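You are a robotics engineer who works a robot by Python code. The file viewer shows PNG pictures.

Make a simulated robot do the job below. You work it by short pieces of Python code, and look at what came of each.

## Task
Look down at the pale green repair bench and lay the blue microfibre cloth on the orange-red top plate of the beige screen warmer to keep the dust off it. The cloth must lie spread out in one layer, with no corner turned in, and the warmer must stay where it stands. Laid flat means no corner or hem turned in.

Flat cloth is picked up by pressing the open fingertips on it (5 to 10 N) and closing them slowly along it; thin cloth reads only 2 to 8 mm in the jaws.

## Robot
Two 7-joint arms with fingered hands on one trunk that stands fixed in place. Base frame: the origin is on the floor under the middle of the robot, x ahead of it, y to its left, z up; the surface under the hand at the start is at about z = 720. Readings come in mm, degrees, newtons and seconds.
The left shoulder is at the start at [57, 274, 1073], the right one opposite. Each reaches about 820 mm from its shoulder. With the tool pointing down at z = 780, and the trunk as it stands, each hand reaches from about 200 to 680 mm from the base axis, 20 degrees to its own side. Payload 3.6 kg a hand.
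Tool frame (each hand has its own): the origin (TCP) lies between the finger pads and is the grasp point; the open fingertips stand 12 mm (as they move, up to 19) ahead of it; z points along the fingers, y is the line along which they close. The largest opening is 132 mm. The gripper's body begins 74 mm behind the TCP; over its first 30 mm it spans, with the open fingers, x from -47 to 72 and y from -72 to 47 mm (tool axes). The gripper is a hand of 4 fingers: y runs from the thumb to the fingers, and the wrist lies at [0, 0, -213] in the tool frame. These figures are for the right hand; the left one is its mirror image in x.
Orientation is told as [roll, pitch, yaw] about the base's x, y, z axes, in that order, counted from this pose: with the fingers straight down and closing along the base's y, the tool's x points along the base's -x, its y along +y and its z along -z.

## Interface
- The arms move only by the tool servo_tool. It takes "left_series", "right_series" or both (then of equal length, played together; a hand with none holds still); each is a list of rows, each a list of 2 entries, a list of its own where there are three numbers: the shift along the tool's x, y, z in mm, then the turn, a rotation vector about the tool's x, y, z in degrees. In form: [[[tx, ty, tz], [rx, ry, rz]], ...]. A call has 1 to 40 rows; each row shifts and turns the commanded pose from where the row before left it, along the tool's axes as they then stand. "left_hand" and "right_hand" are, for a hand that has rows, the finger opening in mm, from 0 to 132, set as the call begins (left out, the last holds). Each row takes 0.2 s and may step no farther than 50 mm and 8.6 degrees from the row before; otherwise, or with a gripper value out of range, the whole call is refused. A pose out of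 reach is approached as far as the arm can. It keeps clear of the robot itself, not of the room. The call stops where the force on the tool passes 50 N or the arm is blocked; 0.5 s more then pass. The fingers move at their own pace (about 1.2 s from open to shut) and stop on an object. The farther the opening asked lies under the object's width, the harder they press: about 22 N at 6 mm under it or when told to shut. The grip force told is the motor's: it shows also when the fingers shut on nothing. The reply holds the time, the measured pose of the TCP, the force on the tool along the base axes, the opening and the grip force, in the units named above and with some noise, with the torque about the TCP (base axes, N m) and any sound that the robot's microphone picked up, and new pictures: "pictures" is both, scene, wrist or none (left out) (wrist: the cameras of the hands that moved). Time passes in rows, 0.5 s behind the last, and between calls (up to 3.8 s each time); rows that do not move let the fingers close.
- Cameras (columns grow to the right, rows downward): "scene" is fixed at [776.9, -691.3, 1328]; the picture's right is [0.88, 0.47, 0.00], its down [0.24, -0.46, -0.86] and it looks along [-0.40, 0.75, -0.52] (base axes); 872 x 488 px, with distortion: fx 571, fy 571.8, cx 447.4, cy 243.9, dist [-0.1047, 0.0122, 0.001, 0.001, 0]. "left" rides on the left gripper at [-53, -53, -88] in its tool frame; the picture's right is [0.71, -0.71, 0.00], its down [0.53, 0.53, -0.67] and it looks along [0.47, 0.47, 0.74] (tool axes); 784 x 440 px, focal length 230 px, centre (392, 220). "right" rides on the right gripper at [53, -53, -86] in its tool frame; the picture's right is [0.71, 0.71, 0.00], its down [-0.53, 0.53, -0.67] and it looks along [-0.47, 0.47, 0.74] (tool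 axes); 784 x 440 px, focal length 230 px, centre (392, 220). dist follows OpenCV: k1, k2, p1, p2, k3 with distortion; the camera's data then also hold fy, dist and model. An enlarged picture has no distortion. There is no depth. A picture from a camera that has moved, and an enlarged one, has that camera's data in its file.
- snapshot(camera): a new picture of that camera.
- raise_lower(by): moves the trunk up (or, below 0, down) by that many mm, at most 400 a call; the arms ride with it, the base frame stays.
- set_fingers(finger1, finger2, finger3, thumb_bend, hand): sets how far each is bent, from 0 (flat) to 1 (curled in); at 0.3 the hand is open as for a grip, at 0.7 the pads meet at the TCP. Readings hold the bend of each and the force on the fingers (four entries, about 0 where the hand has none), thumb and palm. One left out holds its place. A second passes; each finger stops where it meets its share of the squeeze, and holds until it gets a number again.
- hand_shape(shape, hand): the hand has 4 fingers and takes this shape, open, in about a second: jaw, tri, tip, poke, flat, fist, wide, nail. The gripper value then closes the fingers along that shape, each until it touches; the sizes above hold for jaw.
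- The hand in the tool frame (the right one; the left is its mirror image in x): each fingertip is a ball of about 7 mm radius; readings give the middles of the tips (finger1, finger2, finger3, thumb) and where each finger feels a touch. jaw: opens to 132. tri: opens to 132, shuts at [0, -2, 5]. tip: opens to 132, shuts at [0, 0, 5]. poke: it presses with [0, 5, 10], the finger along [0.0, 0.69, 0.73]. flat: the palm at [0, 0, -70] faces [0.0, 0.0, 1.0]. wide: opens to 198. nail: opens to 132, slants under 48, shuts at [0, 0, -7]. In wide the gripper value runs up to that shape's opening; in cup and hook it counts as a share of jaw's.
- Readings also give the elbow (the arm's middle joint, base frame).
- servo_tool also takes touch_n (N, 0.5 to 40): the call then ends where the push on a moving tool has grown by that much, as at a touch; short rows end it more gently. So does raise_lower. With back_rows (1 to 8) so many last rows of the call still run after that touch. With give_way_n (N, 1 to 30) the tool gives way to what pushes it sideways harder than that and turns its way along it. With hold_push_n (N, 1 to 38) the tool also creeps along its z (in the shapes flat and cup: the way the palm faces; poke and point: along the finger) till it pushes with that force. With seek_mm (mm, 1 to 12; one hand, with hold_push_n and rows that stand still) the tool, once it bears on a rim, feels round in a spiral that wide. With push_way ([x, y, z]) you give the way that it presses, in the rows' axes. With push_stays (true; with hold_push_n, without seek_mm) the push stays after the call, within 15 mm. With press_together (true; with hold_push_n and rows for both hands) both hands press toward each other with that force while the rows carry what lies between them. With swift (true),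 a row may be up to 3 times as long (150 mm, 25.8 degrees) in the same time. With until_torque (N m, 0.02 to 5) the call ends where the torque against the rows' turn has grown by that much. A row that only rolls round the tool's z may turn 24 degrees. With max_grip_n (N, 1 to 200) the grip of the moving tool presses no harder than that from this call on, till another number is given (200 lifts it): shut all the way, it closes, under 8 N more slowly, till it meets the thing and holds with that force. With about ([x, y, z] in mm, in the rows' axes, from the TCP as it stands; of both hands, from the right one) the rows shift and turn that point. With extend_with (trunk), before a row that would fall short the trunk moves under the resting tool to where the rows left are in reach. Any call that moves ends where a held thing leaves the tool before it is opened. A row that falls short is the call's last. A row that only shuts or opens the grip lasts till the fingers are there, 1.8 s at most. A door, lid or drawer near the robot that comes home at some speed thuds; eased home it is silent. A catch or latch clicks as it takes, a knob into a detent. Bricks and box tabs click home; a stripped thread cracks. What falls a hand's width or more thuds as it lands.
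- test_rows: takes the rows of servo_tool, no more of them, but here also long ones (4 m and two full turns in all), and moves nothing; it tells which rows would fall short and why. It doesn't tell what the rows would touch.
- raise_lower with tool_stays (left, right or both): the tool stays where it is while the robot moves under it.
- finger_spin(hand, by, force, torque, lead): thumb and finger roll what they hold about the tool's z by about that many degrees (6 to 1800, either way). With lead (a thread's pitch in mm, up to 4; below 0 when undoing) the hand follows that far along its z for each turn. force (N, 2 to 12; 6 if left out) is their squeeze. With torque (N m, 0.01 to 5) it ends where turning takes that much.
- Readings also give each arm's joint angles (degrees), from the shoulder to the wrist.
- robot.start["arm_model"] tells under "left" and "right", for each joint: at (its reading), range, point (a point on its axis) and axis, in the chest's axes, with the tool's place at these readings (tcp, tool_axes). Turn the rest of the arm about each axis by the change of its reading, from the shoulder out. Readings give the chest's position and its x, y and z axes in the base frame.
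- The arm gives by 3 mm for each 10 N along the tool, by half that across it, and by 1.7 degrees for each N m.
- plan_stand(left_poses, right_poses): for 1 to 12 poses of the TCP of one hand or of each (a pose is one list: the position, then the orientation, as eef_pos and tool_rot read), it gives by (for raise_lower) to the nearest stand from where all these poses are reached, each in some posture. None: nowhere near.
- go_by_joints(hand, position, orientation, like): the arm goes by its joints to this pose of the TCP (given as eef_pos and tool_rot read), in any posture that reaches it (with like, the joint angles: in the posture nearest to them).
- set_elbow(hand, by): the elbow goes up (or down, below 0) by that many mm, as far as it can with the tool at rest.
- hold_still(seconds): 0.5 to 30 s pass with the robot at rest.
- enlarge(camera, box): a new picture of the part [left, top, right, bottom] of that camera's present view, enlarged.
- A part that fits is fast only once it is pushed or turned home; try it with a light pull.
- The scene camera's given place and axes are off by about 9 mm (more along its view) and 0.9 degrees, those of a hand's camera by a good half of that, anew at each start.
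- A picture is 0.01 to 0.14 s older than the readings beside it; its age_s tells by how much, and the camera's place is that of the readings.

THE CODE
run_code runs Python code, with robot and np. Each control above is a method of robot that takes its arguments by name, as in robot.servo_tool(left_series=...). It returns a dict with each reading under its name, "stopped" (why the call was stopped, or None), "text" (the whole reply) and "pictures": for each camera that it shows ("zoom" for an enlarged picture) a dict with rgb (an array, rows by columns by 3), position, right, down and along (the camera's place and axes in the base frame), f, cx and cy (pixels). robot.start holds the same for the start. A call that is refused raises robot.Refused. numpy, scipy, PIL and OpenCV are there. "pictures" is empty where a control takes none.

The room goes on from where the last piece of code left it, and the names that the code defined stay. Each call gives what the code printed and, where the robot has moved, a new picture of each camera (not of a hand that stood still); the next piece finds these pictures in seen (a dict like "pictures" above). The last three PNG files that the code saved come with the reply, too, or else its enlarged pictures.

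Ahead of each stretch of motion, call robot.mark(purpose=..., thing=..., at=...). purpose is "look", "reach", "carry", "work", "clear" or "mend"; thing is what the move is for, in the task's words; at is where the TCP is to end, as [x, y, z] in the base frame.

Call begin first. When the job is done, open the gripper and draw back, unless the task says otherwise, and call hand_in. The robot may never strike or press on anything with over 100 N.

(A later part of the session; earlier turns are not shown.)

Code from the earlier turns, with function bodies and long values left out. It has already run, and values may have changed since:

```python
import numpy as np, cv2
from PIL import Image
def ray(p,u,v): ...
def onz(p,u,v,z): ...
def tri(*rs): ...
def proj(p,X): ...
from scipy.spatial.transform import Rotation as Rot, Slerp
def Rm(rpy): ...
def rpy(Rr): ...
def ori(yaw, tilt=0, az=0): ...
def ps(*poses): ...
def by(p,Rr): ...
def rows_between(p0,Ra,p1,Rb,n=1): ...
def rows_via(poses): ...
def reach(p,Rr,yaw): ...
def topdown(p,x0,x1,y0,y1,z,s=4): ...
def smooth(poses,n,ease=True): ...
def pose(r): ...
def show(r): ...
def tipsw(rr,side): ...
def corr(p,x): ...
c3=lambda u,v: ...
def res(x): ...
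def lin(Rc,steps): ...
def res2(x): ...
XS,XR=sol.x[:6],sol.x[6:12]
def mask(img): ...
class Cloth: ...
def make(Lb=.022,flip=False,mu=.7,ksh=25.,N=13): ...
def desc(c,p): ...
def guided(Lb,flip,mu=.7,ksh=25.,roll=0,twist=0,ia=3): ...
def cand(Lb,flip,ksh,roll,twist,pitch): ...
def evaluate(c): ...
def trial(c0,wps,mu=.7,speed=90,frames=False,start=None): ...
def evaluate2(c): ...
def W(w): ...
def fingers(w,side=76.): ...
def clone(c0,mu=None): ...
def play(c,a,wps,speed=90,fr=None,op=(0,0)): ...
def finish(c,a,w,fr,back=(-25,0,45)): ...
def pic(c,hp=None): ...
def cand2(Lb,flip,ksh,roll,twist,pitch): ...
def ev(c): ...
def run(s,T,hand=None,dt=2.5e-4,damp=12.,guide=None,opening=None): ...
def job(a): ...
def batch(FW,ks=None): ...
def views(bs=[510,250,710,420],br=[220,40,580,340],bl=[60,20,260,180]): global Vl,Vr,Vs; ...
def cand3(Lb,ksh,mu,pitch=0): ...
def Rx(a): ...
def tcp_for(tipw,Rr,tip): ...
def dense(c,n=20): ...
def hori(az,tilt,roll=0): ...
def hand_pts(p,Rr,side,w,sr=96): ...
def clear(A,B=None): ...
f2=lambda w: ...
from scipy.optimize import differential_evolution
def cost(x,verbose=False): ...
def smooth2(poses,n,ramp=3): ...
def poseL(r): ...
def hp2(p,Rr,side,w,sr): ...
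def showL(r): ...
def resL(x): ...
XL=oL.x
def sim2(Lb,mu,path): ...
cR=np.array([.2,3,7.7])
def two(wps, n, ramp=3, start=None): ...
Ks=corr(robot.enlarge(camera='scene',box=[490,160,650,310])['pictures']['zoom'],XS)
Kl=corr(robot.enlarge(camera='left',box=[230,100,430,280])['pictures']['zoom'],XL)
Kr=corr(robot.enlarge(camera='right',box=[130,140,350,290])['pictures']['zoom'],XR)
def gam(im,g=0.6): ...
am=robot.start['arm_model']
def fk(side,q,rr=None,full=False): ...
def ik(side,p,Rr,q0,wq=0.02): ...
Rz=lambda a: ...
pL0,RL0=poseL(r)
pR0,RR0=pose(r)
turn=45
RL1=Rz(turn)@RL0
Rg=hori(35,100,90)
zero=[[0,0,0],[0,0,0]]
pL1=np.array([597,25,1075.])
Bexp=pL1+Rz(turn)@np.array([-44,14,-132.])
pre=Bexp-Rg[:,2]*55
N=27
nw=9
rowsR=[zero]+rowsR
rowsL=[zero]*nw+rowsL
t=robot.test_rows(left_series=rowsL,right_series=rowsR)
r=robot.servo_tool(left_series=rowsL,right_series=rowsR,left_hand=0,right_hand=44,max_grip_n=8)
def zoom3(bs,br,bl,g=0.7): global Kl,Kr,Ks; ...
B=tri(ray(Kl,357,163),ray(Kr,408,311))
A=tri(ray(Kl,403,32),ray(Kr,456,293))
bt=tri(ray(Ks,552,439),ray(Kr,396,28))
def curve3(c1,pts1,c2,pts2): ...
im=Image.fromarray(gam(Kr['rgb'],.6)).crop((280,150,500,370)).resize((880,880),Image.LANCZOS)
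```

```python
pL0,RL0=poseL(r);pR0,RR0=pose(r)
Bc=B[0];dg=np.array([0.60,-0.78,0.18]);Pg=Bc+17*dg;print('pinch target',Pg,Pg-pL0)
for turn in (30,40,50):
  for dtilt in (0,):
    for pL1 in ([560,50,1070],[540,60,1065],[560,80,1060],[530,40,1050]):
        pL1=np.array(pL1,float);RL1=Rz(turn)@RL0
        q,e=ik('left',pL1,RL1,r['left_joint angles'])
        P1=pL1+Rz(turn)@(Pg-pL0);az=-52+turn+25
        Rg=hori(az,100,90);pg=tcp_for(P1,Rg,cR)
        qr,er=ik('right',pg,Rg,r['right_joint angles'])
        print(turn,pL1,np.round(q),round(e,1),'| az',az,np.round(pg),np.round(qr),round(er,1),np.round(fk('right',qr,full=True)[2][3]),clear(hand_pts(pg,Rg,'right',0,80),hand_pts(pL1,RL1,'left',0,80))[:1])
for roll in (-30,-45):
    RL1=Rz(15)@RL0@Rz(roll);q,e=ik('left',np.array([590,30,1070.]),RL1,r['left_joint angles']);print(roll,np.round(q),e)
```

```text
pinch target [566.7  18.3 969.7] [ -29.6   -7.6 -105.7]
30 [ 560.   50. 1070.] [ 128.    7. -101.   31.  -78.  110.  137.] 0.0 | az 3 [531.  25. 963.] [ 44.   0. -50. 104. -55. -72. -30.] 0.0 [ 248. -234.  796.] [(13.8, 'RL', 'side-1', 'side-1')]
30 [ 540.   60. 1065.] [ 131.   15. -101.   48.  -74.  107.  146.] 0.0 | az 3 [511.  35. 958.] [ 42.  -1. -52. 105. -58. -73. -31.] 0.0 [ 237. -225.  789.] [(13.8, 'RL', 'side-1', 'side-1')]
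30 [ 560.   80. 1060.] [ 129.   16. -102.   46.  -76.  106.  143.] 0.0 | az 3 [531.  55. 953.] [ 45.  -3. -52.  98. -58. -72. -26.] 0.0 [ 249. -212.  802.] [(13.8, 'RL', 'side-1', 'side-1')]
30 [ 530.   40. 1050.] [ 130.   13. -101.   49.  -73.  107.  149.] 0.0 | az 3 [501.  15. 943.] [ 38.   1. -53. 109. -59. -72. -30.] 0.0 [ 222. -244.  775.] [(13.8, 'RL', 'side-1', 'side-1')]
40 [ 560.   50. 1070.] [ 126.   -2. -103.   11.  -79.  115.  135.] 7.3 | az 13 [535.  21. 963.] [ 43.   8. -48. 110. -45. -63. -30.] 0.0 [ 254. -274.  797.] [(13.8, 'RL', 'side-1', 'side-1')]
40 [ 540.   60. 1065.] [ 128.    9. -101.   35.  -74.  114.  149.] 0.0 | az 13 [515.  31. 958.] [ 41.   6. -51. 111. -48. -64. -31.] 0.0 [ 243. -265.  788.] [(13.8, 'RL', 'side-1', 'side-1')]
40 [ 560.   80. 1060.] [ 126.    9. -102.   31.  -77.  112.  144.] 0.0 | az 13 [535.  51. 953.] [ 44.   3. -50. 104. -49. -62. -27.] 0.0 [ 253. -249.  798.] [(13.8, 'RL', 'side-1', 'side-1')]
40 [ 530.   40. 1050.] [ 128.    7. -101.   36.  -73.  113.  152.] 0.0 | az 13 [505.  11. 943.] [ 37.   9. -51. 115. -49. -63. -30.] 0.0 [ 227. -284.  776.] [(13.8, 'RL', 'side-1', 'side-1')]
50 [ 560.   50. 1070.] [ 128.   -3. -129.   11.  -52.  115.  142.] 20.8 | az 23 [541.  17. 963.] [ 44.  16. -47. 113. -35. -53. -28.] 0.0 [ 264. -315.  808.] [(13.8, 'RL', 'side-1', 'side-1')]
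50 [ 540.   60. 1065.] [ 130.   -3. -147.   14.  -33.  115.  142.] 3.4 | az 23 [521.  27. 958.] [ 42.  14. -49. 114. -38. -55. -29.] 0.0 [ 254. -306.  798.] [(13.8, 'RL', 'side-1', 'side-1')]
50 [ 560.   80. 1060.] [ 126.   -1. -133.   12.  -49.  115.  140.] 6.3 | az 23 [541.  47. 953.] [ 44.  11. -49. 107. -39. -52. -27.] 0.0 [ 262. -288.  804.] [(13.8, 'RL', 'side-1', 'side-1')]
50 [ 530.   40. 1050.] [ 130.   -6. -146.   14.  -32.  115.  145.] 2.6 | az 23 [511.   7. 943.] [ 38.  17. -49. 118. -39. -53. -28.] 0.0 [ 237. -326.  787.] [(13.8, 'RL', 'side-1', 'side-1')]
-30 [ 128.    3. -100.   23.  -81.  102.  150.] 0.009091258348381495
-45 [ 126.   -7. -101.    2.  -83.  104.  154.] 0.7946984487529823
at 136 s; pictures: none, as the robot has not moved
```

```python
nB=np.array([0.764,0.594,0.039]);nB/=np.linalg.norm(nB)
for turn in (20,28):
    pL1=np.array([555,50,1068.]);RL1=Rz(turn)@RL0;q,e=ik('left',pL1,RL1,r['left_joint angles']);print('turn',turn,np.round(q),round(e,1))
    P1=pL1+Rz(turn)@(Pg-pL0);HL=hand_pts(pL1,RL1,'left',0,86)
    for az in (0,8,16):
      for tilt in (98,108):
        for roll in (90,105):
            Rg=hori(az,tilt,roll);pg=tcp_for(P1,Rg,cR)
            c=min(clear(hand_pts(pg-Rg[:,2]*b,Rg,'right',44,96),HL)[0] for b in (0,15,30,45))
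            c2=clear(hand_pts(pg,Rg,'right',0,80),HL)[0]
            print(az,tilt,roll,'mis',round(np.degrees(np.arccos(Rg[:,1]@Rz(turn)@nB))),c,c2)
```

```text
turn 20 [ 131.   15. -100.   49.  -77.  103.  138.] 0.0
0 98 90 mis 32 (2.5, 'RL', 'side-1', 'side-1') (23.6, 'RL', 'side-1', 'side-1')
0 98 105 mis 36 (25.6, 'RL', 'side-1', 'side-1') (25.1, 'RL', 'side-1', 'f2')
0 108 90 mis 32 (5.2, 'RL', 'side-1', 'side-1') (20.4, 'RL', 'side-1', 'side-1')
0 108 105 mis 38 (27.6, 'RL', 'side-1', 'side-1') (35.7, 'RL', 'side-1', 'side-1')
8 98 90 mis 40 (8.0, 'RL', 'side-1', 'side-1') (23.5, 'RL', 'side-1', 'f2')
8 98 105 mis 44 (26.3, 'RL', 'side-1', 'f2') (22.6, 'RL', 'side-1', 'f2')
8 108 90 mis 40 (10.6, 'RL', 'side-1', 'side-1') (23.0, 'RL', 'side-1', 'side-1')
8 108 105 mis 46 (33.5, 'RL', 'side-1', 'side-1') (34.2, 'RL', 'side-1', 'f2')
16 98 90 mis 48 (13.3, 'RL', 'side-1', 'side-1') (22.7, 'RL', 'side-1', 'f2')
16 98 105 mis 51 (22.5, 'RL', 'side-1', 'f2') (20.2, 'RL', 'side-1', 'f2')
16 108 90 mis 48 (15.7, 'RL', 'side-1', 'side-1') (26.0, 'RL', 'side-1', 'side-1')
16 108 105 mis 54 (38.7, 'RL', 'side-1', 'side-1') (31.3, 'RL', 'side-1', 'f2')
turn 28 [ 129.   10. -101.   38.  -77.  108.  140.] 0.0
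0 98 90 mis 24 (-4.6, 'RL', 'side-1', 'side-1') (20.7, 'RL', 'side-1', 'side-1')
0 98 105 mis 29 (19.3, 'RL', 'side-1', 'side-1') (27.6, 'RL', 'side-1', 'f2')
0 108 90 mis 24 (-2.0, 'RL', 'side-1', 'side-1') (17.8, 'RL', 'side-1', 'side-1')
0 108 105 mis 31 (21.9, 'RL', 'side-1', 'side-1') (31.4, 'RL', 'side-1', 'side-1')
8 98 90 mis 32 (2.5, 'RL', 'side-1', 'side-1') (23.6, 'RL', 'side-1', 'side-1')
8 98 105 mis 36 (25.6, 'RL', 'side-1', 'side-1') (25.1, 'RL', 'side-1', 'f2')
8 108 90 mis 32 (5.2, 'RL', 'side-1', 'side-1') (20.4, 'RL', 'side-1', 'side-1')
8 108 105 mis 38 (27.6, 'RL', 'side-1', 'side-1') (35.7, 'RL', 'side-1', 'side-1')
16 98 90 mis 40 (8.0, 'RL', 'side-1', 'side-1') (23.5, 'RL', 'side-1', 'f2')
16 98 105 mis 44 (26.3, 'RL', 'side-1', 'f2') (22.6, 'RL', 'side-1', 'f2')
16 108 90 mis 40 (10.6, 'RL', 'side-1', 'side-1') (23.0, 'RL', 'side-1', 'side-1')
16 108 105 mis 46 (33.5, 'RL', 'side-1', 'side-1') (34.2, 'RL', 'side-1', 'f2')
at 136 s; pictures: none, as the robot has not moved
```

```python
turn=26;pL1=np.array([560,45,1068.]);RL1=Rz(turn)@RL0
print(ik('left',pL1,RL1,r['left_joint angles']))
P1=pL1+Rz(turn)@(Pg-pL0);Rg=hori(6,100,104);pg=tcp_for(P1,Rg,cR);pre=pg-Rg[:,2]*38
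print(P1,pg,pre)
rowsR,ptsR=smooth2([(pR0,RR0),(pre,Rg)],11,3);rowsL,ptsL=smooth2([(pL0,RL0),(pL1,RL1)],11,3)
print(sorted(c for a,b in zip(ptsR,ptsL) for c in clear(hand_pts(*a,'right',44,96),hand_pts(*b,'left',0,86)))[:3])
t=robot.test_rows(left_series=rowsL,right_series=rowsR);print(t['text'][:200])
assert t['text'].startswith('every row')
robot.mark(purpose='reach',thing='second corner of the blue microfibre cloth',at=pre.tolist())
r=robot.servo_tool(left_series=rowsL,right_series=rowsR)
show(r);showL(r)
zoom3([440,110,640,280],[240,60,500,300],[150,80,430,250])
for s_ in ('right','left'):
    for X in tipsw(r,s_): print(s_,np.round(X,1),np.round(proj(Ks,X)),np.round(proj(Kr,X)),np.round(proj(Kl,X)))
```

```text
(array([ 129. ,    9. , -100.3,   35.9,  -77.4,  107.2,  136.8]), np.float64(0.002574216780024614))
[536.7  25.2 962.3] [529.6  21.5 960.5] [492.4  17.6 953.9]
[(28.3, 'RL', 'side-1', 'side-1'), (30.1, 'RL', 'side-1', 'side-1'), (33.6, 'RL', 'side-1', 'side-1')]
left hand would fall short: row 7, 8, 9, 10 (row 7: the arm would meet the robot's body; short by 4.0 mm and 3.0 degrees; the last pose is in reach with the trunk moved by 50.0 mm; with extend_with th
Traceback (most recent call last):
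  File "code106", line 8, in <module>
    assert t['text'].startswith('every row')
           ~~~~~~~~~~~~~~~~~~~~^^^^^^^^^^^^^
AssertionError
at 136 s; pictures: scene
```

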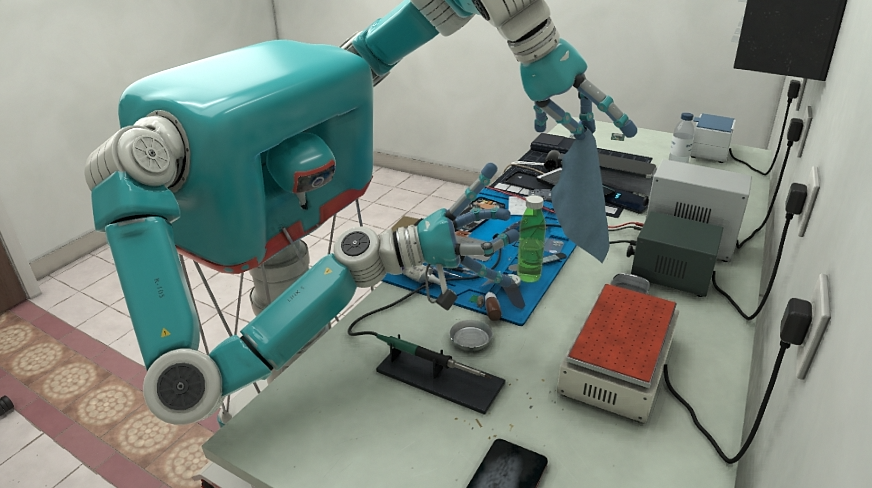

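```python
for nm,pL1,RL1 in (('roll-30',[590,30,1075.],RL0@Rz(-30)),('roll-20,z10',[575,45,1072.],Rz(10)@RL0@Rz(-20)),('z26',[560,80,1068.],Rz(26)@RL0)):
    pL1=np.array(pL1);q,e=ik('left',pL1,RL1,r['left_joint angles'])
    rowsL,ptsL=smooth2([(pL0,RL0),(pL1,RL1)],11,3)
    print(nm,np.round(q),round(e,1),robot.test_rows(left_series=rowsL)['text'][:250])
zoom3([460,110,660,280],[260,0,500,270],[150,80,430,250])
```

```text
roll-30 [130.  16. -99.  47. -80.  93. 149.] 0.0 every row is in reach
left fingertips at the last pose, as now bent (base frame): [[516.0, 26.0, 1036.0], [595.0, 29.0, 1067.0], [659.0, 34.0, 1108.0], [593.0, 36.0, 1071.0]]
roll-20,z10 [ 130.   16. -100.   48.  -78.   98.  148.] 0.0 every row is in reach
left fingertips at the last pose, as now bent (base frame): [[499.0, 42.0, 1038.0], [580.0, 44.0, 1064.0], [646.0, 48.0, 1101.0], [577.0, 52.0, 1069.0]]
z26 [ 130.   18. -101.   49.  -76.  105.  141.] 0.0 every row is in reach
left fingertips at the last pose, as now bent (base frame): [[480.0, 81.0, 1046.0], [563.0, 80.0, 1060.0], [635.0, 80.0, 1086.0], [562.0, 87.0, 1065.0]]
at 136 s; pictures: scene, a.png, b.png, c.png
```

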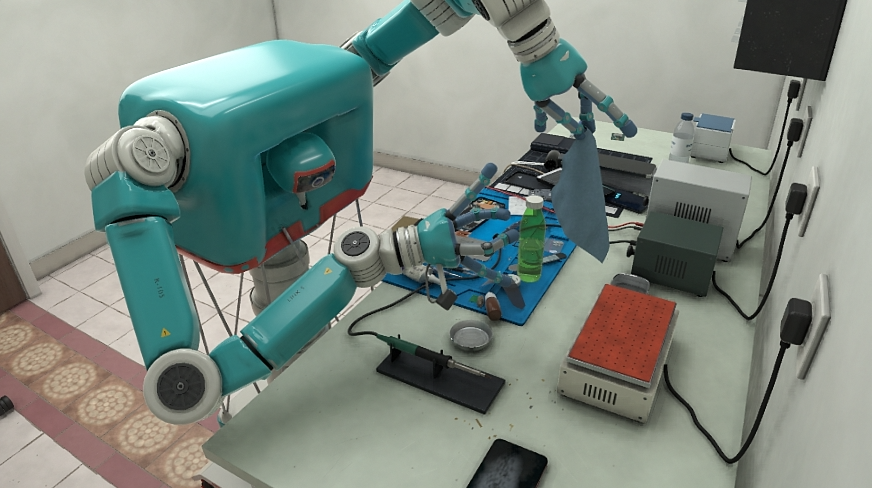

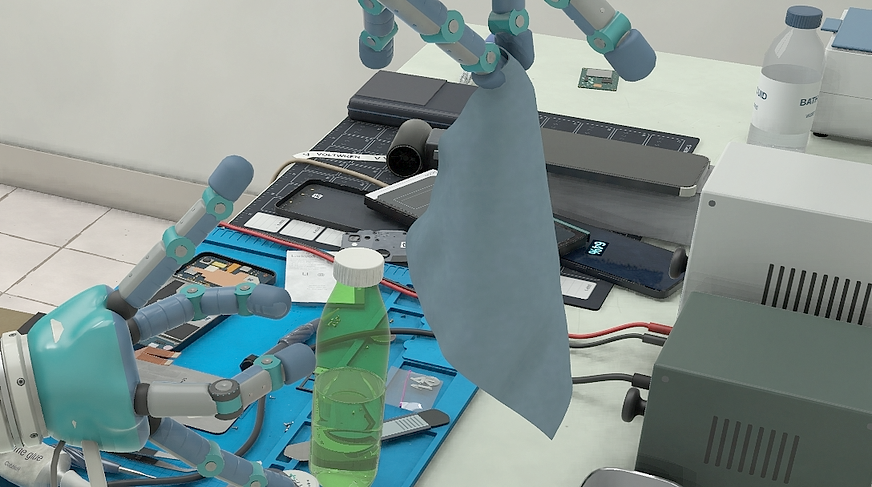

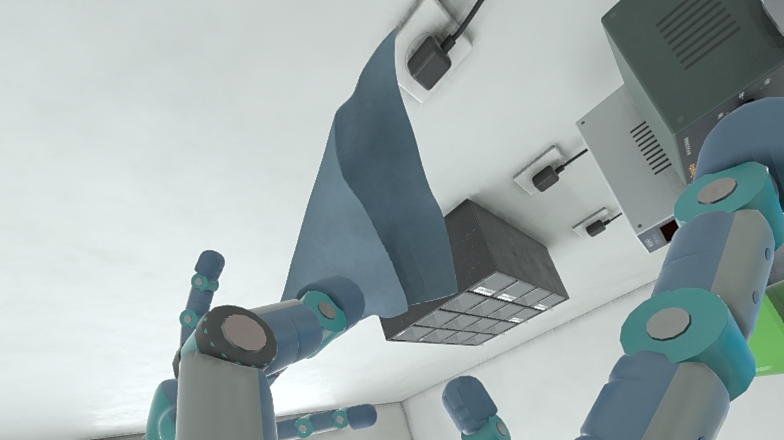

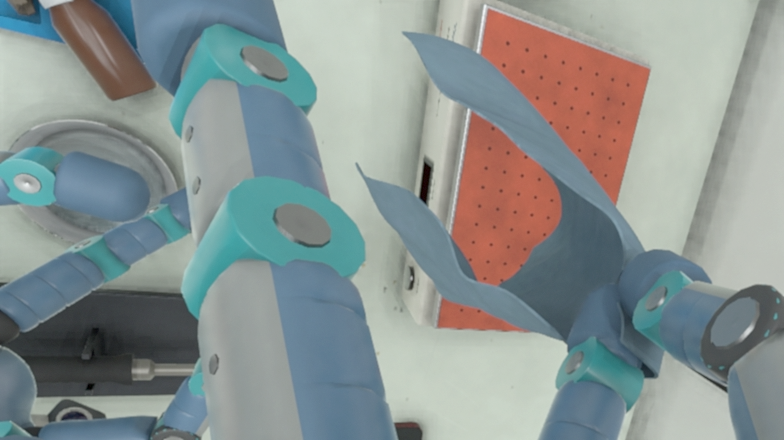

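```python
turn=26;pL1=np.array([570,76,1070.]);RL1=Rz(turn)@RL0
print(ik('left',pL1,RL1,r['left_joint angles']))
P1=pL1+Rz(turn)@(Pg-pL0);Rg=hori(8,100,104);pg=tcp_for(P1,Rg,cR);pre=pg-Rg[:,2]*38
print(P1,pg,pre)
rowsR,ptsR=smooth2([(pR0,RR0),(pre,Rg)],11,3);rowsL,ptsL=smooth2([(pL0,RL0),(pL1,RL1)],11,3)
print(sorted(c for a,b in zip(ptsR,ptsL) for c in clear(hand_pts(*a,'right',44,96),hand_pts(*b,'left',0,86)))[:3])
t=robot.test_rows(left_series=rowsL+[zero]*4,right_series=rowsR+[[[0,0,10],[0,0,0]]]*4);print(t['text'][:300])
assert t['text'].startswith('every row')
robot.mark(purpose='reach',thing='second corner of the blue microfibre cloth',at=pre.tolist())
r=robot.servo_tool(left_series=rowsL,right_series=rowsR)
show(r);showL(r)
zoom3([430,100,630,270],[240,60,500,300],[150,80,430,250])
for s_ in ('right','left'):
    for X in tipsw(r,s_): print(s_,np.round(X,1),np.round(proj(Ks,X)),np.round(proj(Kr,X)),np.round(proj(Kl,X)))
```

```text
(array([ 128.7,   14.9, -101.3,   42.4,  -77.5,  105.4,  137.2]), np.float64(0.004259185155309914))
[546.7  56.2 964.3] [539.7  52.2 962.5] [502.7  47.  955.9]
[(30.3, 'RL', 'side-1', 'side-1'), (32.0, 'RL', 'side-1', 'side-1'), (35.3, 'RL', 'side-1', 'side-1')]
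every row is in reach
left fingertips at the last pose, as now bent (base frame): [[490.0, 77.0, 1049.0], [573.0, 76.0, 1062.0], [645.0, 76.0, 1088.0], [572.0, 83.0, 1068.0]]
right fingertips at the last pose, as now bent (base frame): [[546.0, 76.0, 870.0], [541.0, 80.0, 971.0], [523.0, 26.0, 1050.
stopped None t 139.1
  eef_pos [500.7, 47.3, 958.1]
  tool_rot [125.5, -72.6, -116.4]
  wrist_force [0.7, 0.7, 0.4]
  wrist_torque [0.0, -0.01, -0.06]
  grip_width 44.2
  grip_force 0.1
  finger forces [0.0, 0.0, 0.0, 0.1, 0.0, 0.0]
  fingertips [[96.1, -0.3, -9.0], [0.1, 28.2, 5.5], [-92.2, 0.0, -5.7], [-0.4, -27.8, 5.3]]
  joint angles [36.0, -4.6, -49.2, 107.7, -57.8, -64.2, -21.2]
  elbow [208.2, -214.2, 771.2]
  L eef_pos [569.9, 74.3, 1070.8]
  L tool_rot [-29.3, 15.5, 178.7]
  L wrist_force [0.4, 0.2, -0.3]
  L grip_width 0.0
  L grip_force 8.4
  L fingertips [[-84.7, -0.2, -0.6], [0.5, 3.3, 9.2], [75.3, 0.4, 4.5], [0.6, -4.4, 7.2]]
  L joint angles [129.0, 14.7, -100.8, 41.9, -77.7, 106.0, 136.8]
  L elbow [313.4, 174.8, 1209.9]
right [504.7  71.5 864.8] [414. 387.] [805.  49.] [268.  47.]
right [501.2  75.  965.8] [421. 224.] [488. 330.] [282.  53.]
right [ 482.9   21.8 1045.1] [357. 113.] [266. 431.] [  2. 289.]
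right [510.7  21.4 952.6] [399. 289.] [358. 235.] [211. 222.]
left [ 488.1   76.  1048.8] [407.  75.] [387. 437.] [235.  26.]
left [ 573.    75.9 1061.6] [567.  75.] [381. 300.] [632. 317.]
left [ 643.6   74.5 1087. ] [716.  47.] [369. 239.] [829. 469.]
left [ 571.7   81.6 1067. ] [569.  61.] [386. 309.] [656. 303.]
at 139 s; pictures: scene, right, left, a.png, b.png, c.png
```

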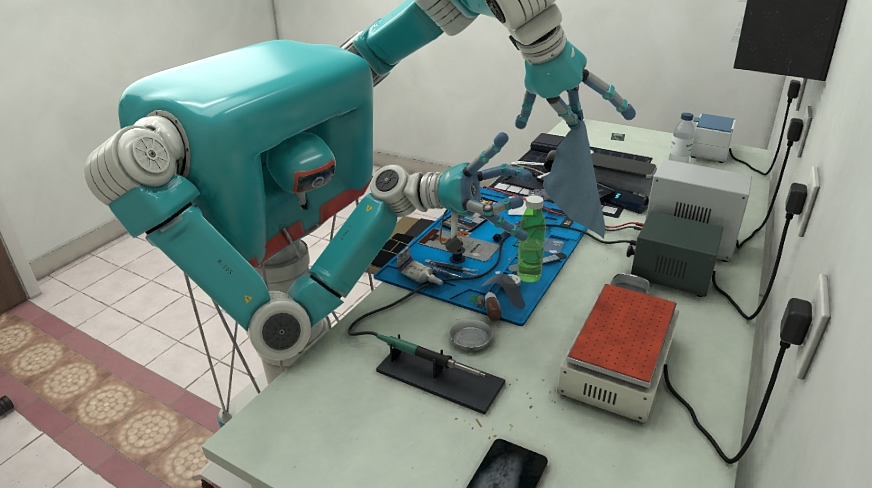

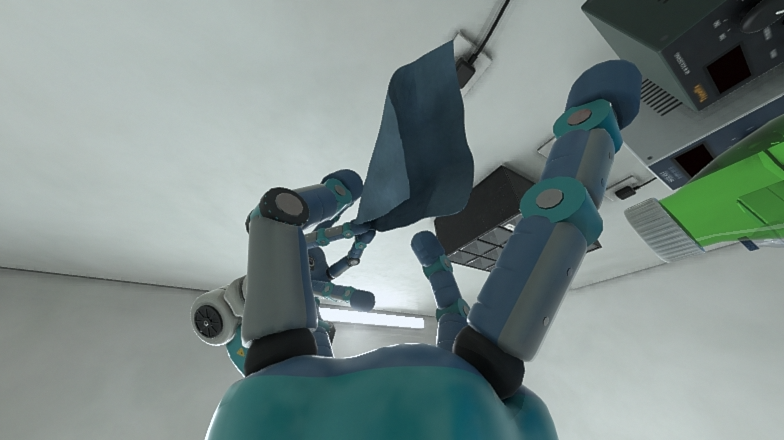

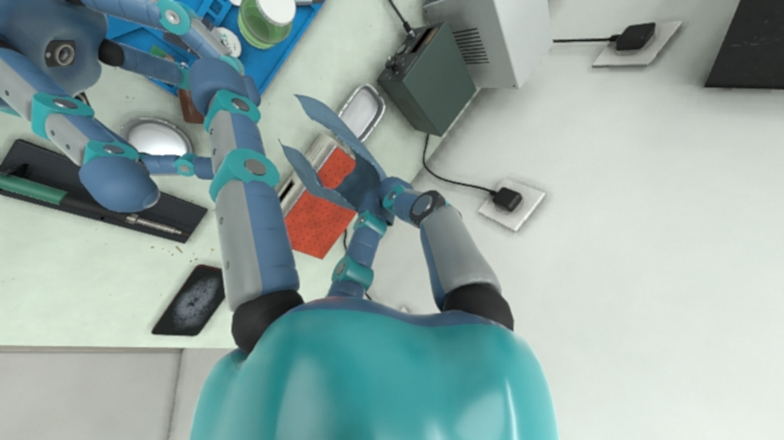

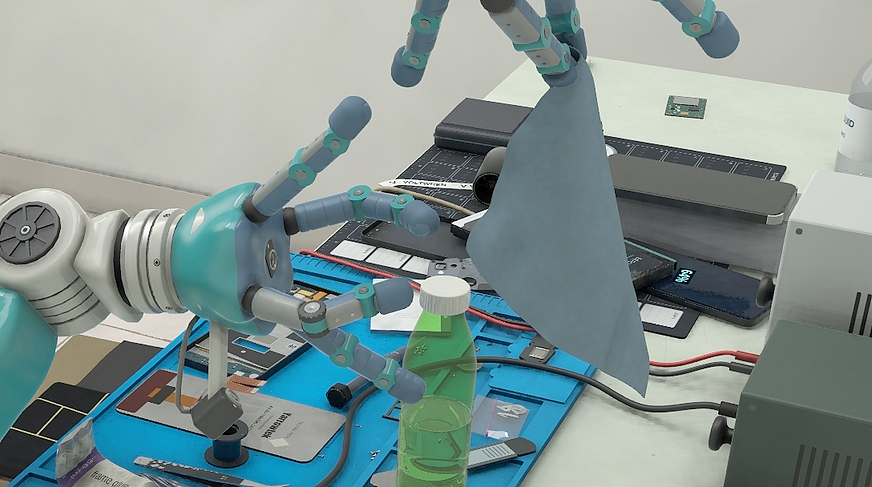

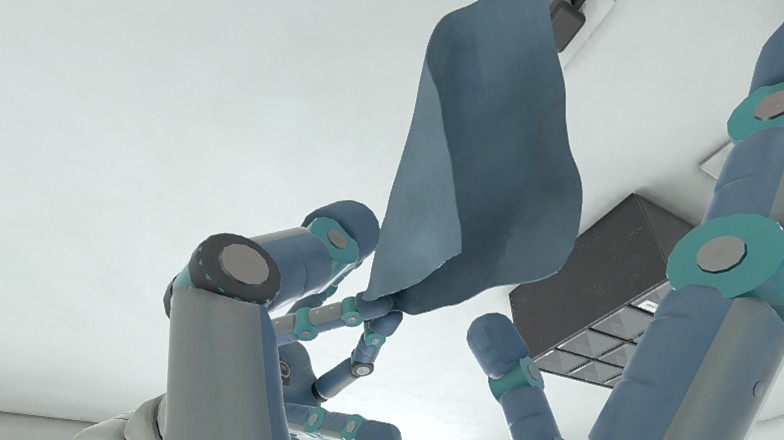

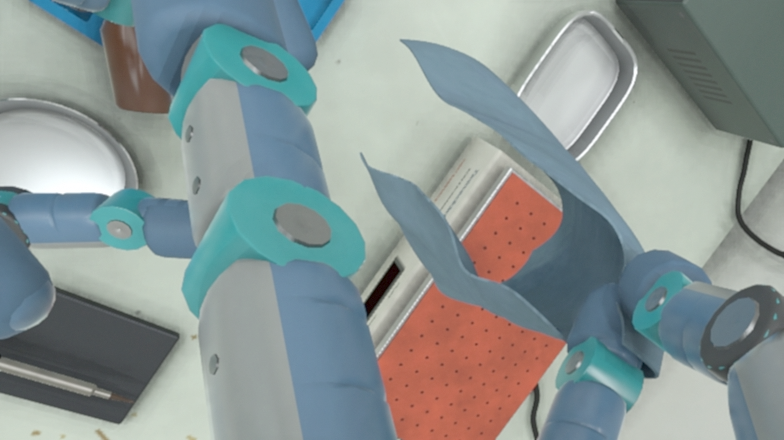

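```python
B=tri(ray(Kl,361,153),ray(Kr,462,251));print('B',B,proj(Ks,B[0]))
A=tri(ray(Kl,401,40),ray(Kr,560,272));print('A',A,proj(Ks,A[0]))
print('upper');hu=curve3(Ks,[(470,236),(480,215),(492,205),(503,170),(510,145),(528,120)],Kl,[(361,153),(367,168),(390,215),(415,255),(443,296),(480,310),(520,328),(565,340)])
print('lower');hl=curve3(Ks,[(472,260),(490,285),(510,308),(540,335),(580,356)],Kr,[(462,251),(458,210),(450,160),(440,100),(426,60),(430,35),(445,14)])
def axis_of(side,q,j):
    m=am[side];T=np.eye(3)
    for i in range(j):
        a=np.array(m['axis'][i]);T=T@Rot.from_rotvec(a/np.linalg.norm(a)*np.radians(q[i]-m['at'][i])).as_matrix()
    return np.array(r['chest axes']).T@T@np.array(m['axis'][j])
ax=axis_of('right',r['right_joint angles'],3);E=np.array(r['right_elbow']);print(ax,E,r['chest position'])
Ez=corr(robot.enlarge(camera='scene',box=[190,260,390,420])['pictures']['zoom'],XS)
im=gam(Ez['rgb'],.8).copy()
for s_ in (-50,-25,0,25,50):
    u,v=proj(Ez,E+s_*ax);cv2.circle(im,(int(u),int(v)),3,(255,0,0),-1)
for y in range(-400,0,25):
    u,v=proj(Ez,[255,y,720]);cv2.circle(im,(int(u),int(v)),2,(255,0,255),-1)
Image.fromarray(im).save('a.png');print(Ez['f'],(E-Ez['position'])@Ez['along'])
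```

```text
B (array([530.3,  64.6, 962.4]), [0.06578183244317039, 0.06578183244307247]) [463.9 247.5]
A (array([524.3,  99.7, 949.8]), [0.08383029168662193, 0.08383029168654592]) [474.2 241.9]
upper
(470, 236) [534.3  61.  971.7] 0.0 [372. 178.]
(480, 215) [540.5  55.9 987.1] 0.0 [392. 218.]
(492, 205) [547.9  51.9 995.9] 0.1 [413. 252.]
(503, 170) [ 552.7   49.5 1017. ] 0.0 [442. 295.]
(510, 145) [ 554.1   52.8 1029.6] 0.1 [467. 305.]
(528, 120) [ 561.    56.8 1042.7] 0.0 [516. 326.]
lower
(472, 260) [536.4  61.3 957.9] 0.1 [460. 228.]
(490, 285) [550.   53.9 949.2] 0.1 [453. 179.]
(510, 308) [563.9  47.2 941.9] 0.1 [446. 133.]
(540, 335) [584.1  38.  934.9] 0.1 [431.  75.]
(580, 356) [606.6  36.3 929. ] 0.1 [433.  31.]
[ 0.8 -0.5  0.3] [ 208.2 -214.2  771.2] [19.6, -0.5, 1032.9]
1681.7 890.7447281010363
at 141 s; pictures: a.png
```

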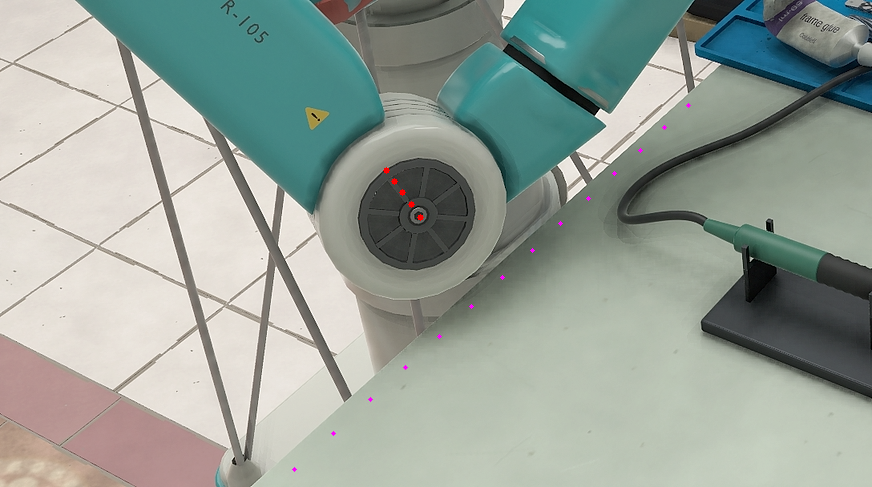

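```python
pR0,RR0=pose(r);P1=B[0]+19*np.array([0.835,-0.49,0.25]);Rg=hori(8,100,104);pg=tcp_for(P1,Rg,[0.2,1,7.7]);print(P1,pg)
rowsR,ptsR=smooth2([(pR0,RR0),(pg,Rg)],6,2)
HL=hand_pts(*poseL(r),'left',0,86)
print(sorted(c for a in ptsR for c in clear(hand_pts(*a,'right',40,96),HL))[:3])
robot.mark(purpose='reach',thing='second corner of the blue microfibre cloth',at=pg.tolist())
r=robot.servo_tool(right_series=rowsR,right_hand=40)
show(r)
zoom3([490,130,610,230],[300,130,480,280],[200,80,400,220])
for s_ in ('right',):
    for X in tipsw(r,s_): print(s_,np.round(X,1),np.round(proj(Ks,X)),np.round(proj(Kr,X)),np.round(proj(Kl,X)))
```

```text
[546.1  55.3 967.2] [538.8  53.3 965.8]
[(23.0, 'RL', 'side-1', 'side-1'), (23.2, 'RL', 'side-1', 'side-1'), (23.3, 'RL', 'side-1', 'side-1')]
stopped None t 142.4
  eef_pos [541.0, 52.5, 965.0]
  tool_rot [126.3, -72.8, -117.0]
  wrist_force [0.9, 0.2, 0.0]
  wrist_torque [0.01, 0.01, 0.01]
  grip_width 38.9
  grip_force 0.0
  finger forces [0.0, 0.0, 0.0, 0.1, 0.1, 0.1]
  fingertips [[96.1, 0.5, -10.0], [-0.3, 27.0, 5.5], [-95.3, -0.5, -8.5], [0.1, -26.4, 6.6]]
  joint angles [41.5, -4.5, -45.1, 101.0, -54.7, -61.3, -19.2]
  elbow [234.6, -210.8, 792.5]
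right [544.1  76.9 871.6] [422. 513.] [1014. -135.] [337. 130.]
right [541.5  79.  972.7] [442. 232.] [484. 315.] [405. 175.]
right [ 520.    25.7 1054.4] [332.  29.] [119. 494.] [214. 470.]
right [552.1  28.2 959.8] [415. 340.] [289. 161.] [321. 341.]
at 142 s; pictures: scene, right, a.png, b.png, c.png
```

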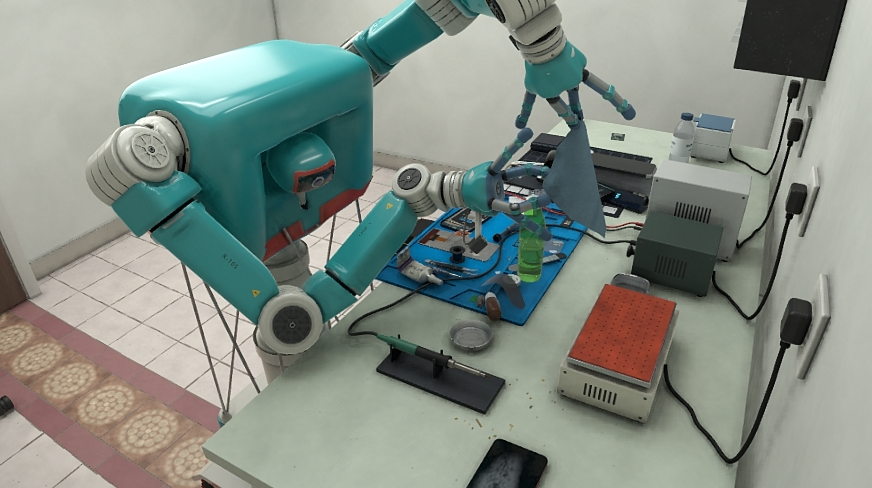

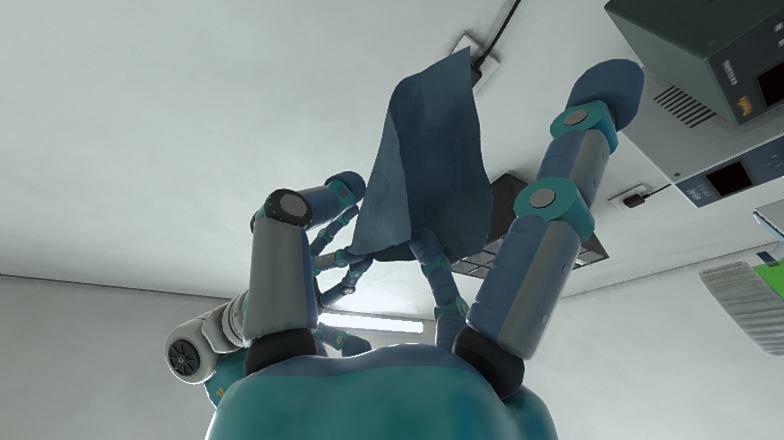

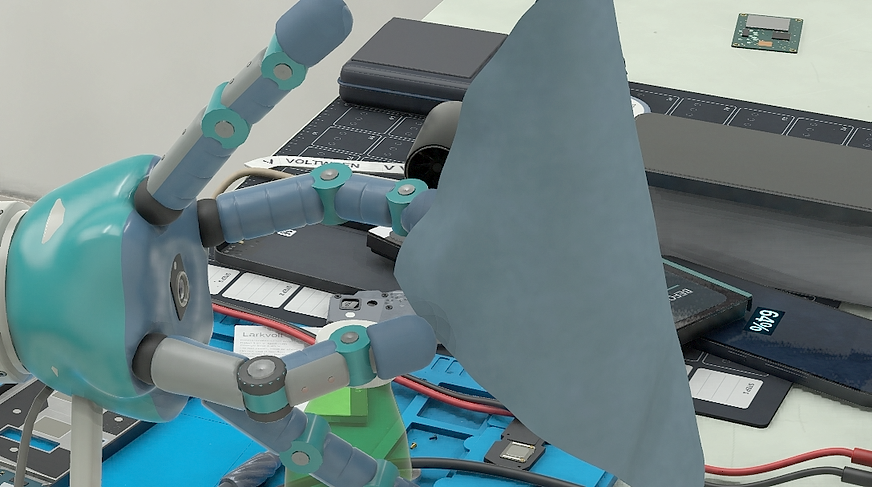

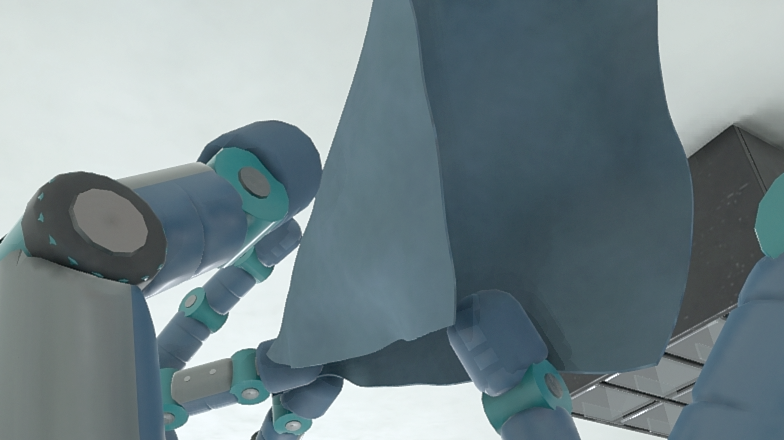

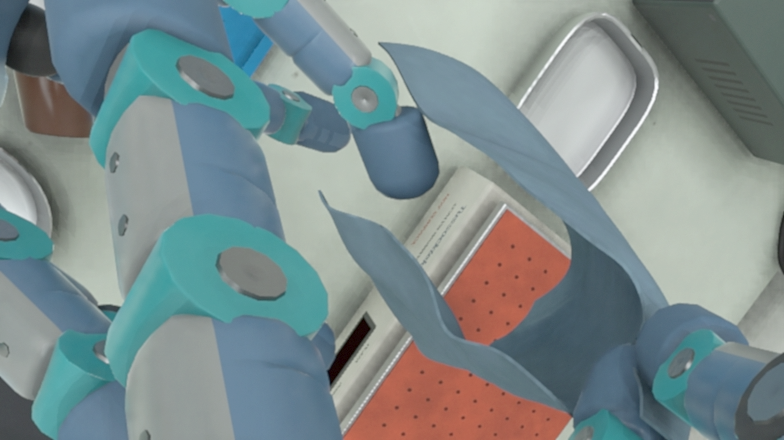

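```python
robot.mark(purpose='reach',thing='second corner of the blue microfibre cloth (pinch it)',at=r['right_eef_pos'])
r=robot.servo_tool(right_series=[zero]*7,right_hand=0,max_grip_n=8)
show(r)
zoom3([490,110,630,240],[300,130,480,280],[220,80,420,250])
for s_ in ('right',):
    for X in tipsw(r,s_): print(s_,np.round(X,1),np.round(proj(Ks,X)),np.round(proj(Kr,X)),np.round(proj(Kl,X)))
```

```text
stopped None t 145.4
  eef_pos [540.8, 52.6, 965.1]
  tool_rot [126.4, -72.8, -117.1]
  wrist_force [0.0, 0.3, 0.6]
  wrist_torque [-0.02, -0.02, 0.0]
  grip_width 0.0
  grip_force 8.1
  finger forces [0.0, 0.1, 0.1, 0.1, 0.0, 0.1]
  fingertips [[82.7, 0.2, -0.1], [0.0, 6.5, 10.0], [-81.9, 0.2, 0.6], [-0.5, -3.4, 6.5]]
  joint angles [41.5, -4.5, -45.1, 101.0, -54.7, -61.3, -19.2]
  elbow [234.6, -210.8, 792.5]
right [551.8  74.5 886.1] [405. 447.] [843. -70.] [315. 130.]
right [549.4  60.2 968.4] [404. 285.] [417. 249.] [335. 206.]
right [ 530.3   31.3 1043.5] [347. 125.] [161. 441.] [257. 359.]
right [547.7  50.1 965.9] [391. 300.] [380. 235.] [311. 226.]
at 145 s; pictures: scene, right, a.png, b.png, c.png
```

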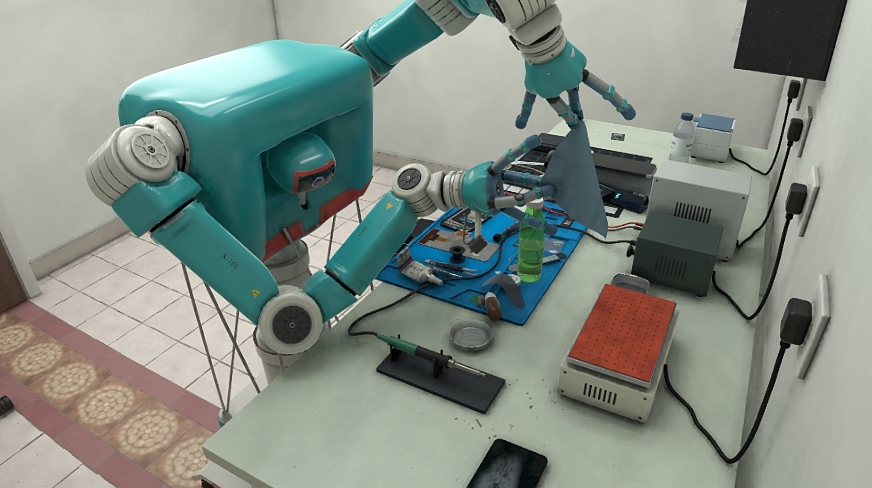

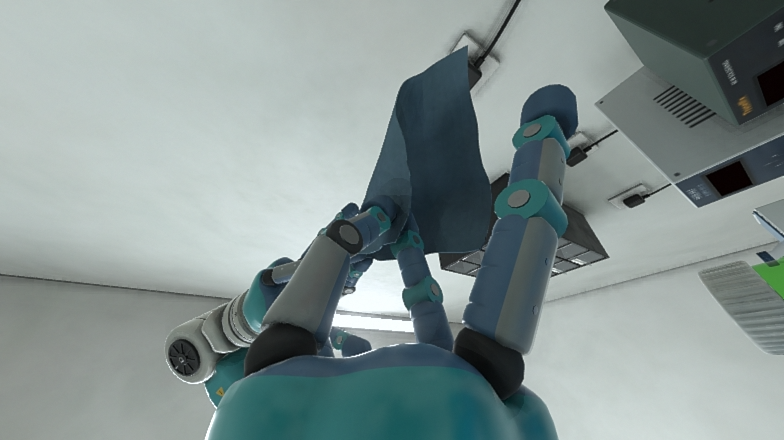

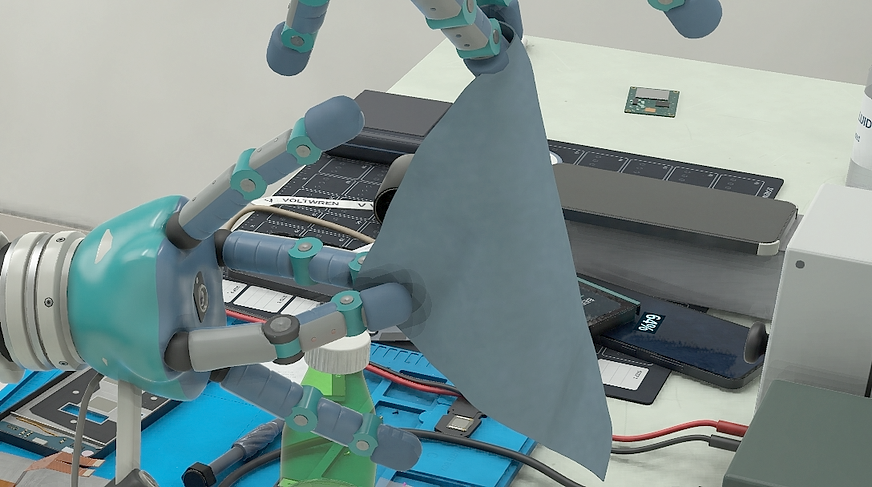

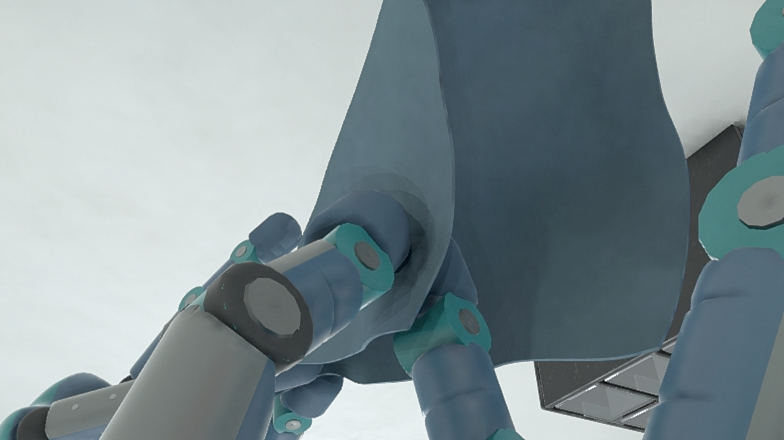

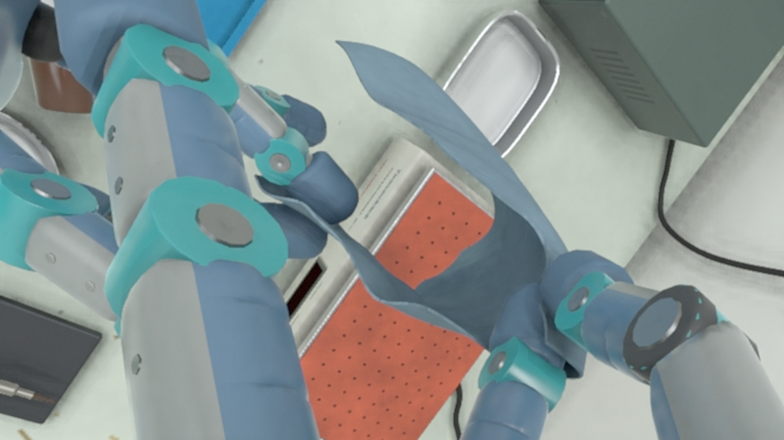

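```python
cR=np.array([-0.2,1.5,8.2]);cL=np.array([0.5,-0.5,8.2])
def wrist_d(side,p,Rr):
    sh=np.array([57,274 if side=='left' else -274,1063.]);return np.linalg.norm(p-213*Rr[:,2]-sh)
def angles(Rr,h):
    v=Rr.T@np.array(h,float);return np.degrees(np.arctan2(-v[0],v[2])),np.degrees(np.arcsin(v[1]))
def ev_pose(x,z,s_,oR,oL,w=0,verbose=False):
    RR,RL=hori(*oR),hori(*oL);pR=tcp_for([x,-s_/2,z],RR,cR);pL=tcp_for([x,s_/2,z],RL,cL)
    c=clear(hand_pts(pR,RR,'right',w,82),hand_pts(pL,RL,'left',w,82))
    rl=[k for k in c if k[1]=='RL'][0];en=[k for k in c if k[1]!='RL'][0]
    aR=angles(RR,[0,1,0]);aL=angles(RL,[0,-1,0]);dR=wrist_d('right',pR,RR);dL=wrist_d('left',pL,RL)
    if verbose: print(np.round(oR),np.round(oL),rl,en,'R',np.round(aR),'L',np.round(aL),round(dR),round(dL))
    return rl[0],en[0],aR,aL,dR,dL
ev_pose(772,944,123,(34,57,0),(-10,51,-27),verbose=True);ev_pose(642,811,123,(38,50,3),(-8,40,-30),verbose=True)
def mk(x,z,s_,w):
    def c_(v):
        rl,en,aR,aL,dR,dL=ev_pose(x,z,s_,v[:3],v[3:],w)
        return (aR[0]-47)**2+(aL[0]+38)**2+.5*aR[1]**2+.5*aL[1]**2+30*max(0,18-rl)**2+30*max(0,7-en)**2+10*max(0,dR-598)**2+10*max(0,dL-598)**2+.3*(v[1]-55)**2+.3*(v[4]-55)**2
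    return c_
for x,z,w in ((772,944,0),(643,811,0)):
  for seed in (0,1):
    s=differential_evolution(mk(x,z,110,w),[(20,75),(30,80),(-45,45),(-75,0),(30,80),(-45,45)],seed=seed,maxiter=40,popsize=10,polish=False);ev_pose(x,z,110,s.x[:3],s.x[3:],w,True);print(round(s.fun))
```

```text
[34 57  0] [-10  51 -27] (27.1, 'RL', 'side-1', 'f2') (33.3, 'R', 'side+1', 'wall') R [ 61. -18.] L [-82.  20.] 572 575
[38 50  3] [ -8  40 -30] (24.4, 'RL', 'side-1', 'f2') (5.9, 'R', 'f2tip', 'plate') R [ 60. -21.] L [-84.  24.] 478 491
[49. 59. 41.] [-54.  68. -18.] (18.0, 'RL', 'side-1', 'side+1') (21.8, 'L', 'side-1', 'wall') R [50.  8.] L [-41.  -6.] 597 597
126
[46. 66. 12.] [-53.  65. -45.] (18.2, 'RL', 'side-1', 'side+1') (26.1, 'R', 'side+1', 'wall') R [49. -8.] L [-42.  10.] 581 598
175
[49. 58. 45.] [-53.  51. -18.] (17.9, 'RL', 'side-1', 'side+1') (4.4, 'L', 'f2tip', 'plate') R [49. 10.] L [-49. -17.] 490 502
531
[47. 50. 44.] [-55.  51. -21.] (17.3, 'RL', 'side-1', 'side+1') (4.6, 'L', 'f2tip', 'plate') R [56.  8.] L [-49. -15.] 493 506
555
at 145 s; pictures: none, as the robot has not moved
```

```python
def parts(x,z,s_,oR,oL,w,sr):
    RR,RL=hori(*oR),hori(*oL);pR=tcp_for([x,-s_/2,z],RR,cR);pL=tcp_for([x,s_/2,z],RL,cL)
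    HR,HL=hand_pts(pR,RR,'right',w,sr),hand_pts(pL,RL,'left',w,sr)
    def sub(H,keep): 
        i=[k for k,n in enumerate(H[2]) if keep(n)];return H[0][i],H[1][i],[H[2][k] for k in i]
    f=lambda n:n in('f2tip','f2')
    c1=clear(sub(HR,f),sub(HL,f));c2=clear(sub(HR,lambda n:not f(n)),sub(HL,lambda n:not f(n)))
    return [k for k in clear(HR,HL) if k[1]=='RL'][0],[k for k in c1 if k[1]!='RL'][0],[k for k in c2 if k[1]!='RL'][0]
def cf(v):
    rl,en,aR,aL,dR,dL=ev_pose(642,811,112,v[:3],v[3:],0)
    a=parts(642,811,112,v[:3],v[3:],0,82);b=parts(642,811,112,v[:3],v[3:],30,96)
    return (aR[0]-47)**2+(aL[0]+38)**2+.3*aR[1]**2+.3*aL[1]**2+30*max(0,16-rl)**2+30*max(0,12-b[0][0])**2+30*max(0,12-a[2][0])**2+30*max(0,12-b[2][0])**2+30*max(0,3-b[1][0])**2+.2*(v[1]-55)**2+.2*(v[4]-55)**2
for seed in (0,1,2):
    s=differential_evolution(cf,[(20,75),(30,80),(-45,45),(-80,0),(30,80),(-45,45)],seed=seed,maxiter=30,popsize=8,polish=False)
    ev_pose(642,811,112,s.x[:3],s.x[3:],0,True);print(round(s.fun),parts(642,811,112,s.x[:3],s.x[3:],0,82),parts(642,811,112,s.x[:3],s.x[3:],30,96))
```

```text
[45. 62. 12.] [-49.  43. -42.] (16.4, 'RL', 'side-1', 'side+1') (4.6, 'R', 'f2', 'plate') R [ 50. -10.] L [-59.   2.] 479 505
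562 ((16.4, 'RL', 'side-1', 'side+1'), (4.6, 'R', 'f2', 'plate'), (10.9, 'L', 'side-1', 'body')) ((23.9, 'RL', 'side-1', 'side+1'), (3.1, 'R', 'f2tip', 'plate'), (20.5, 'L', 'thtip', 'plate'))
[50. 47. 40.] [-47.  49.   1.] (26.7, 'RL', 'side-1', 'side+1') (4.5, 'L', 'f2tip', 'plate') R [56.  1.] L [-51. -29.] 502 493
561 ((26.7, 'RL', 'side-1', 'side+1'), (4.5, 'L', 'f2tip', 'plate'), (10.8, 'L', 'side-1', 'plate')) ((30.6, 'RL', 'side-1', 'side+1'), (2.7, 'L', 'f2tip', 'plate'), (13.3, 'L', 'wrist', 'cap'))
[45. 61. 10.] [-45.  47. -41.] (19.1, 'RL', 'side-1', 'side+1') (4.5, 'R', 'f2', 'plate') R [ 50. -12.] L [-59.   5.] 479 493
593 ((19.1, 'RL', 'side-1', 'side+1'), (4.5, 'R', 'f2', 'plate'), (10.5, 'L', 'side-1', 'body')) ((26.4, 'RL', 'side-1', 'side+1'), (2.8, 'R', 'f2tip', 'plate'), (19.6, 'L', 'wrist', 'cap'))
at 145 s; pictures: none, as the robot has not moved
```

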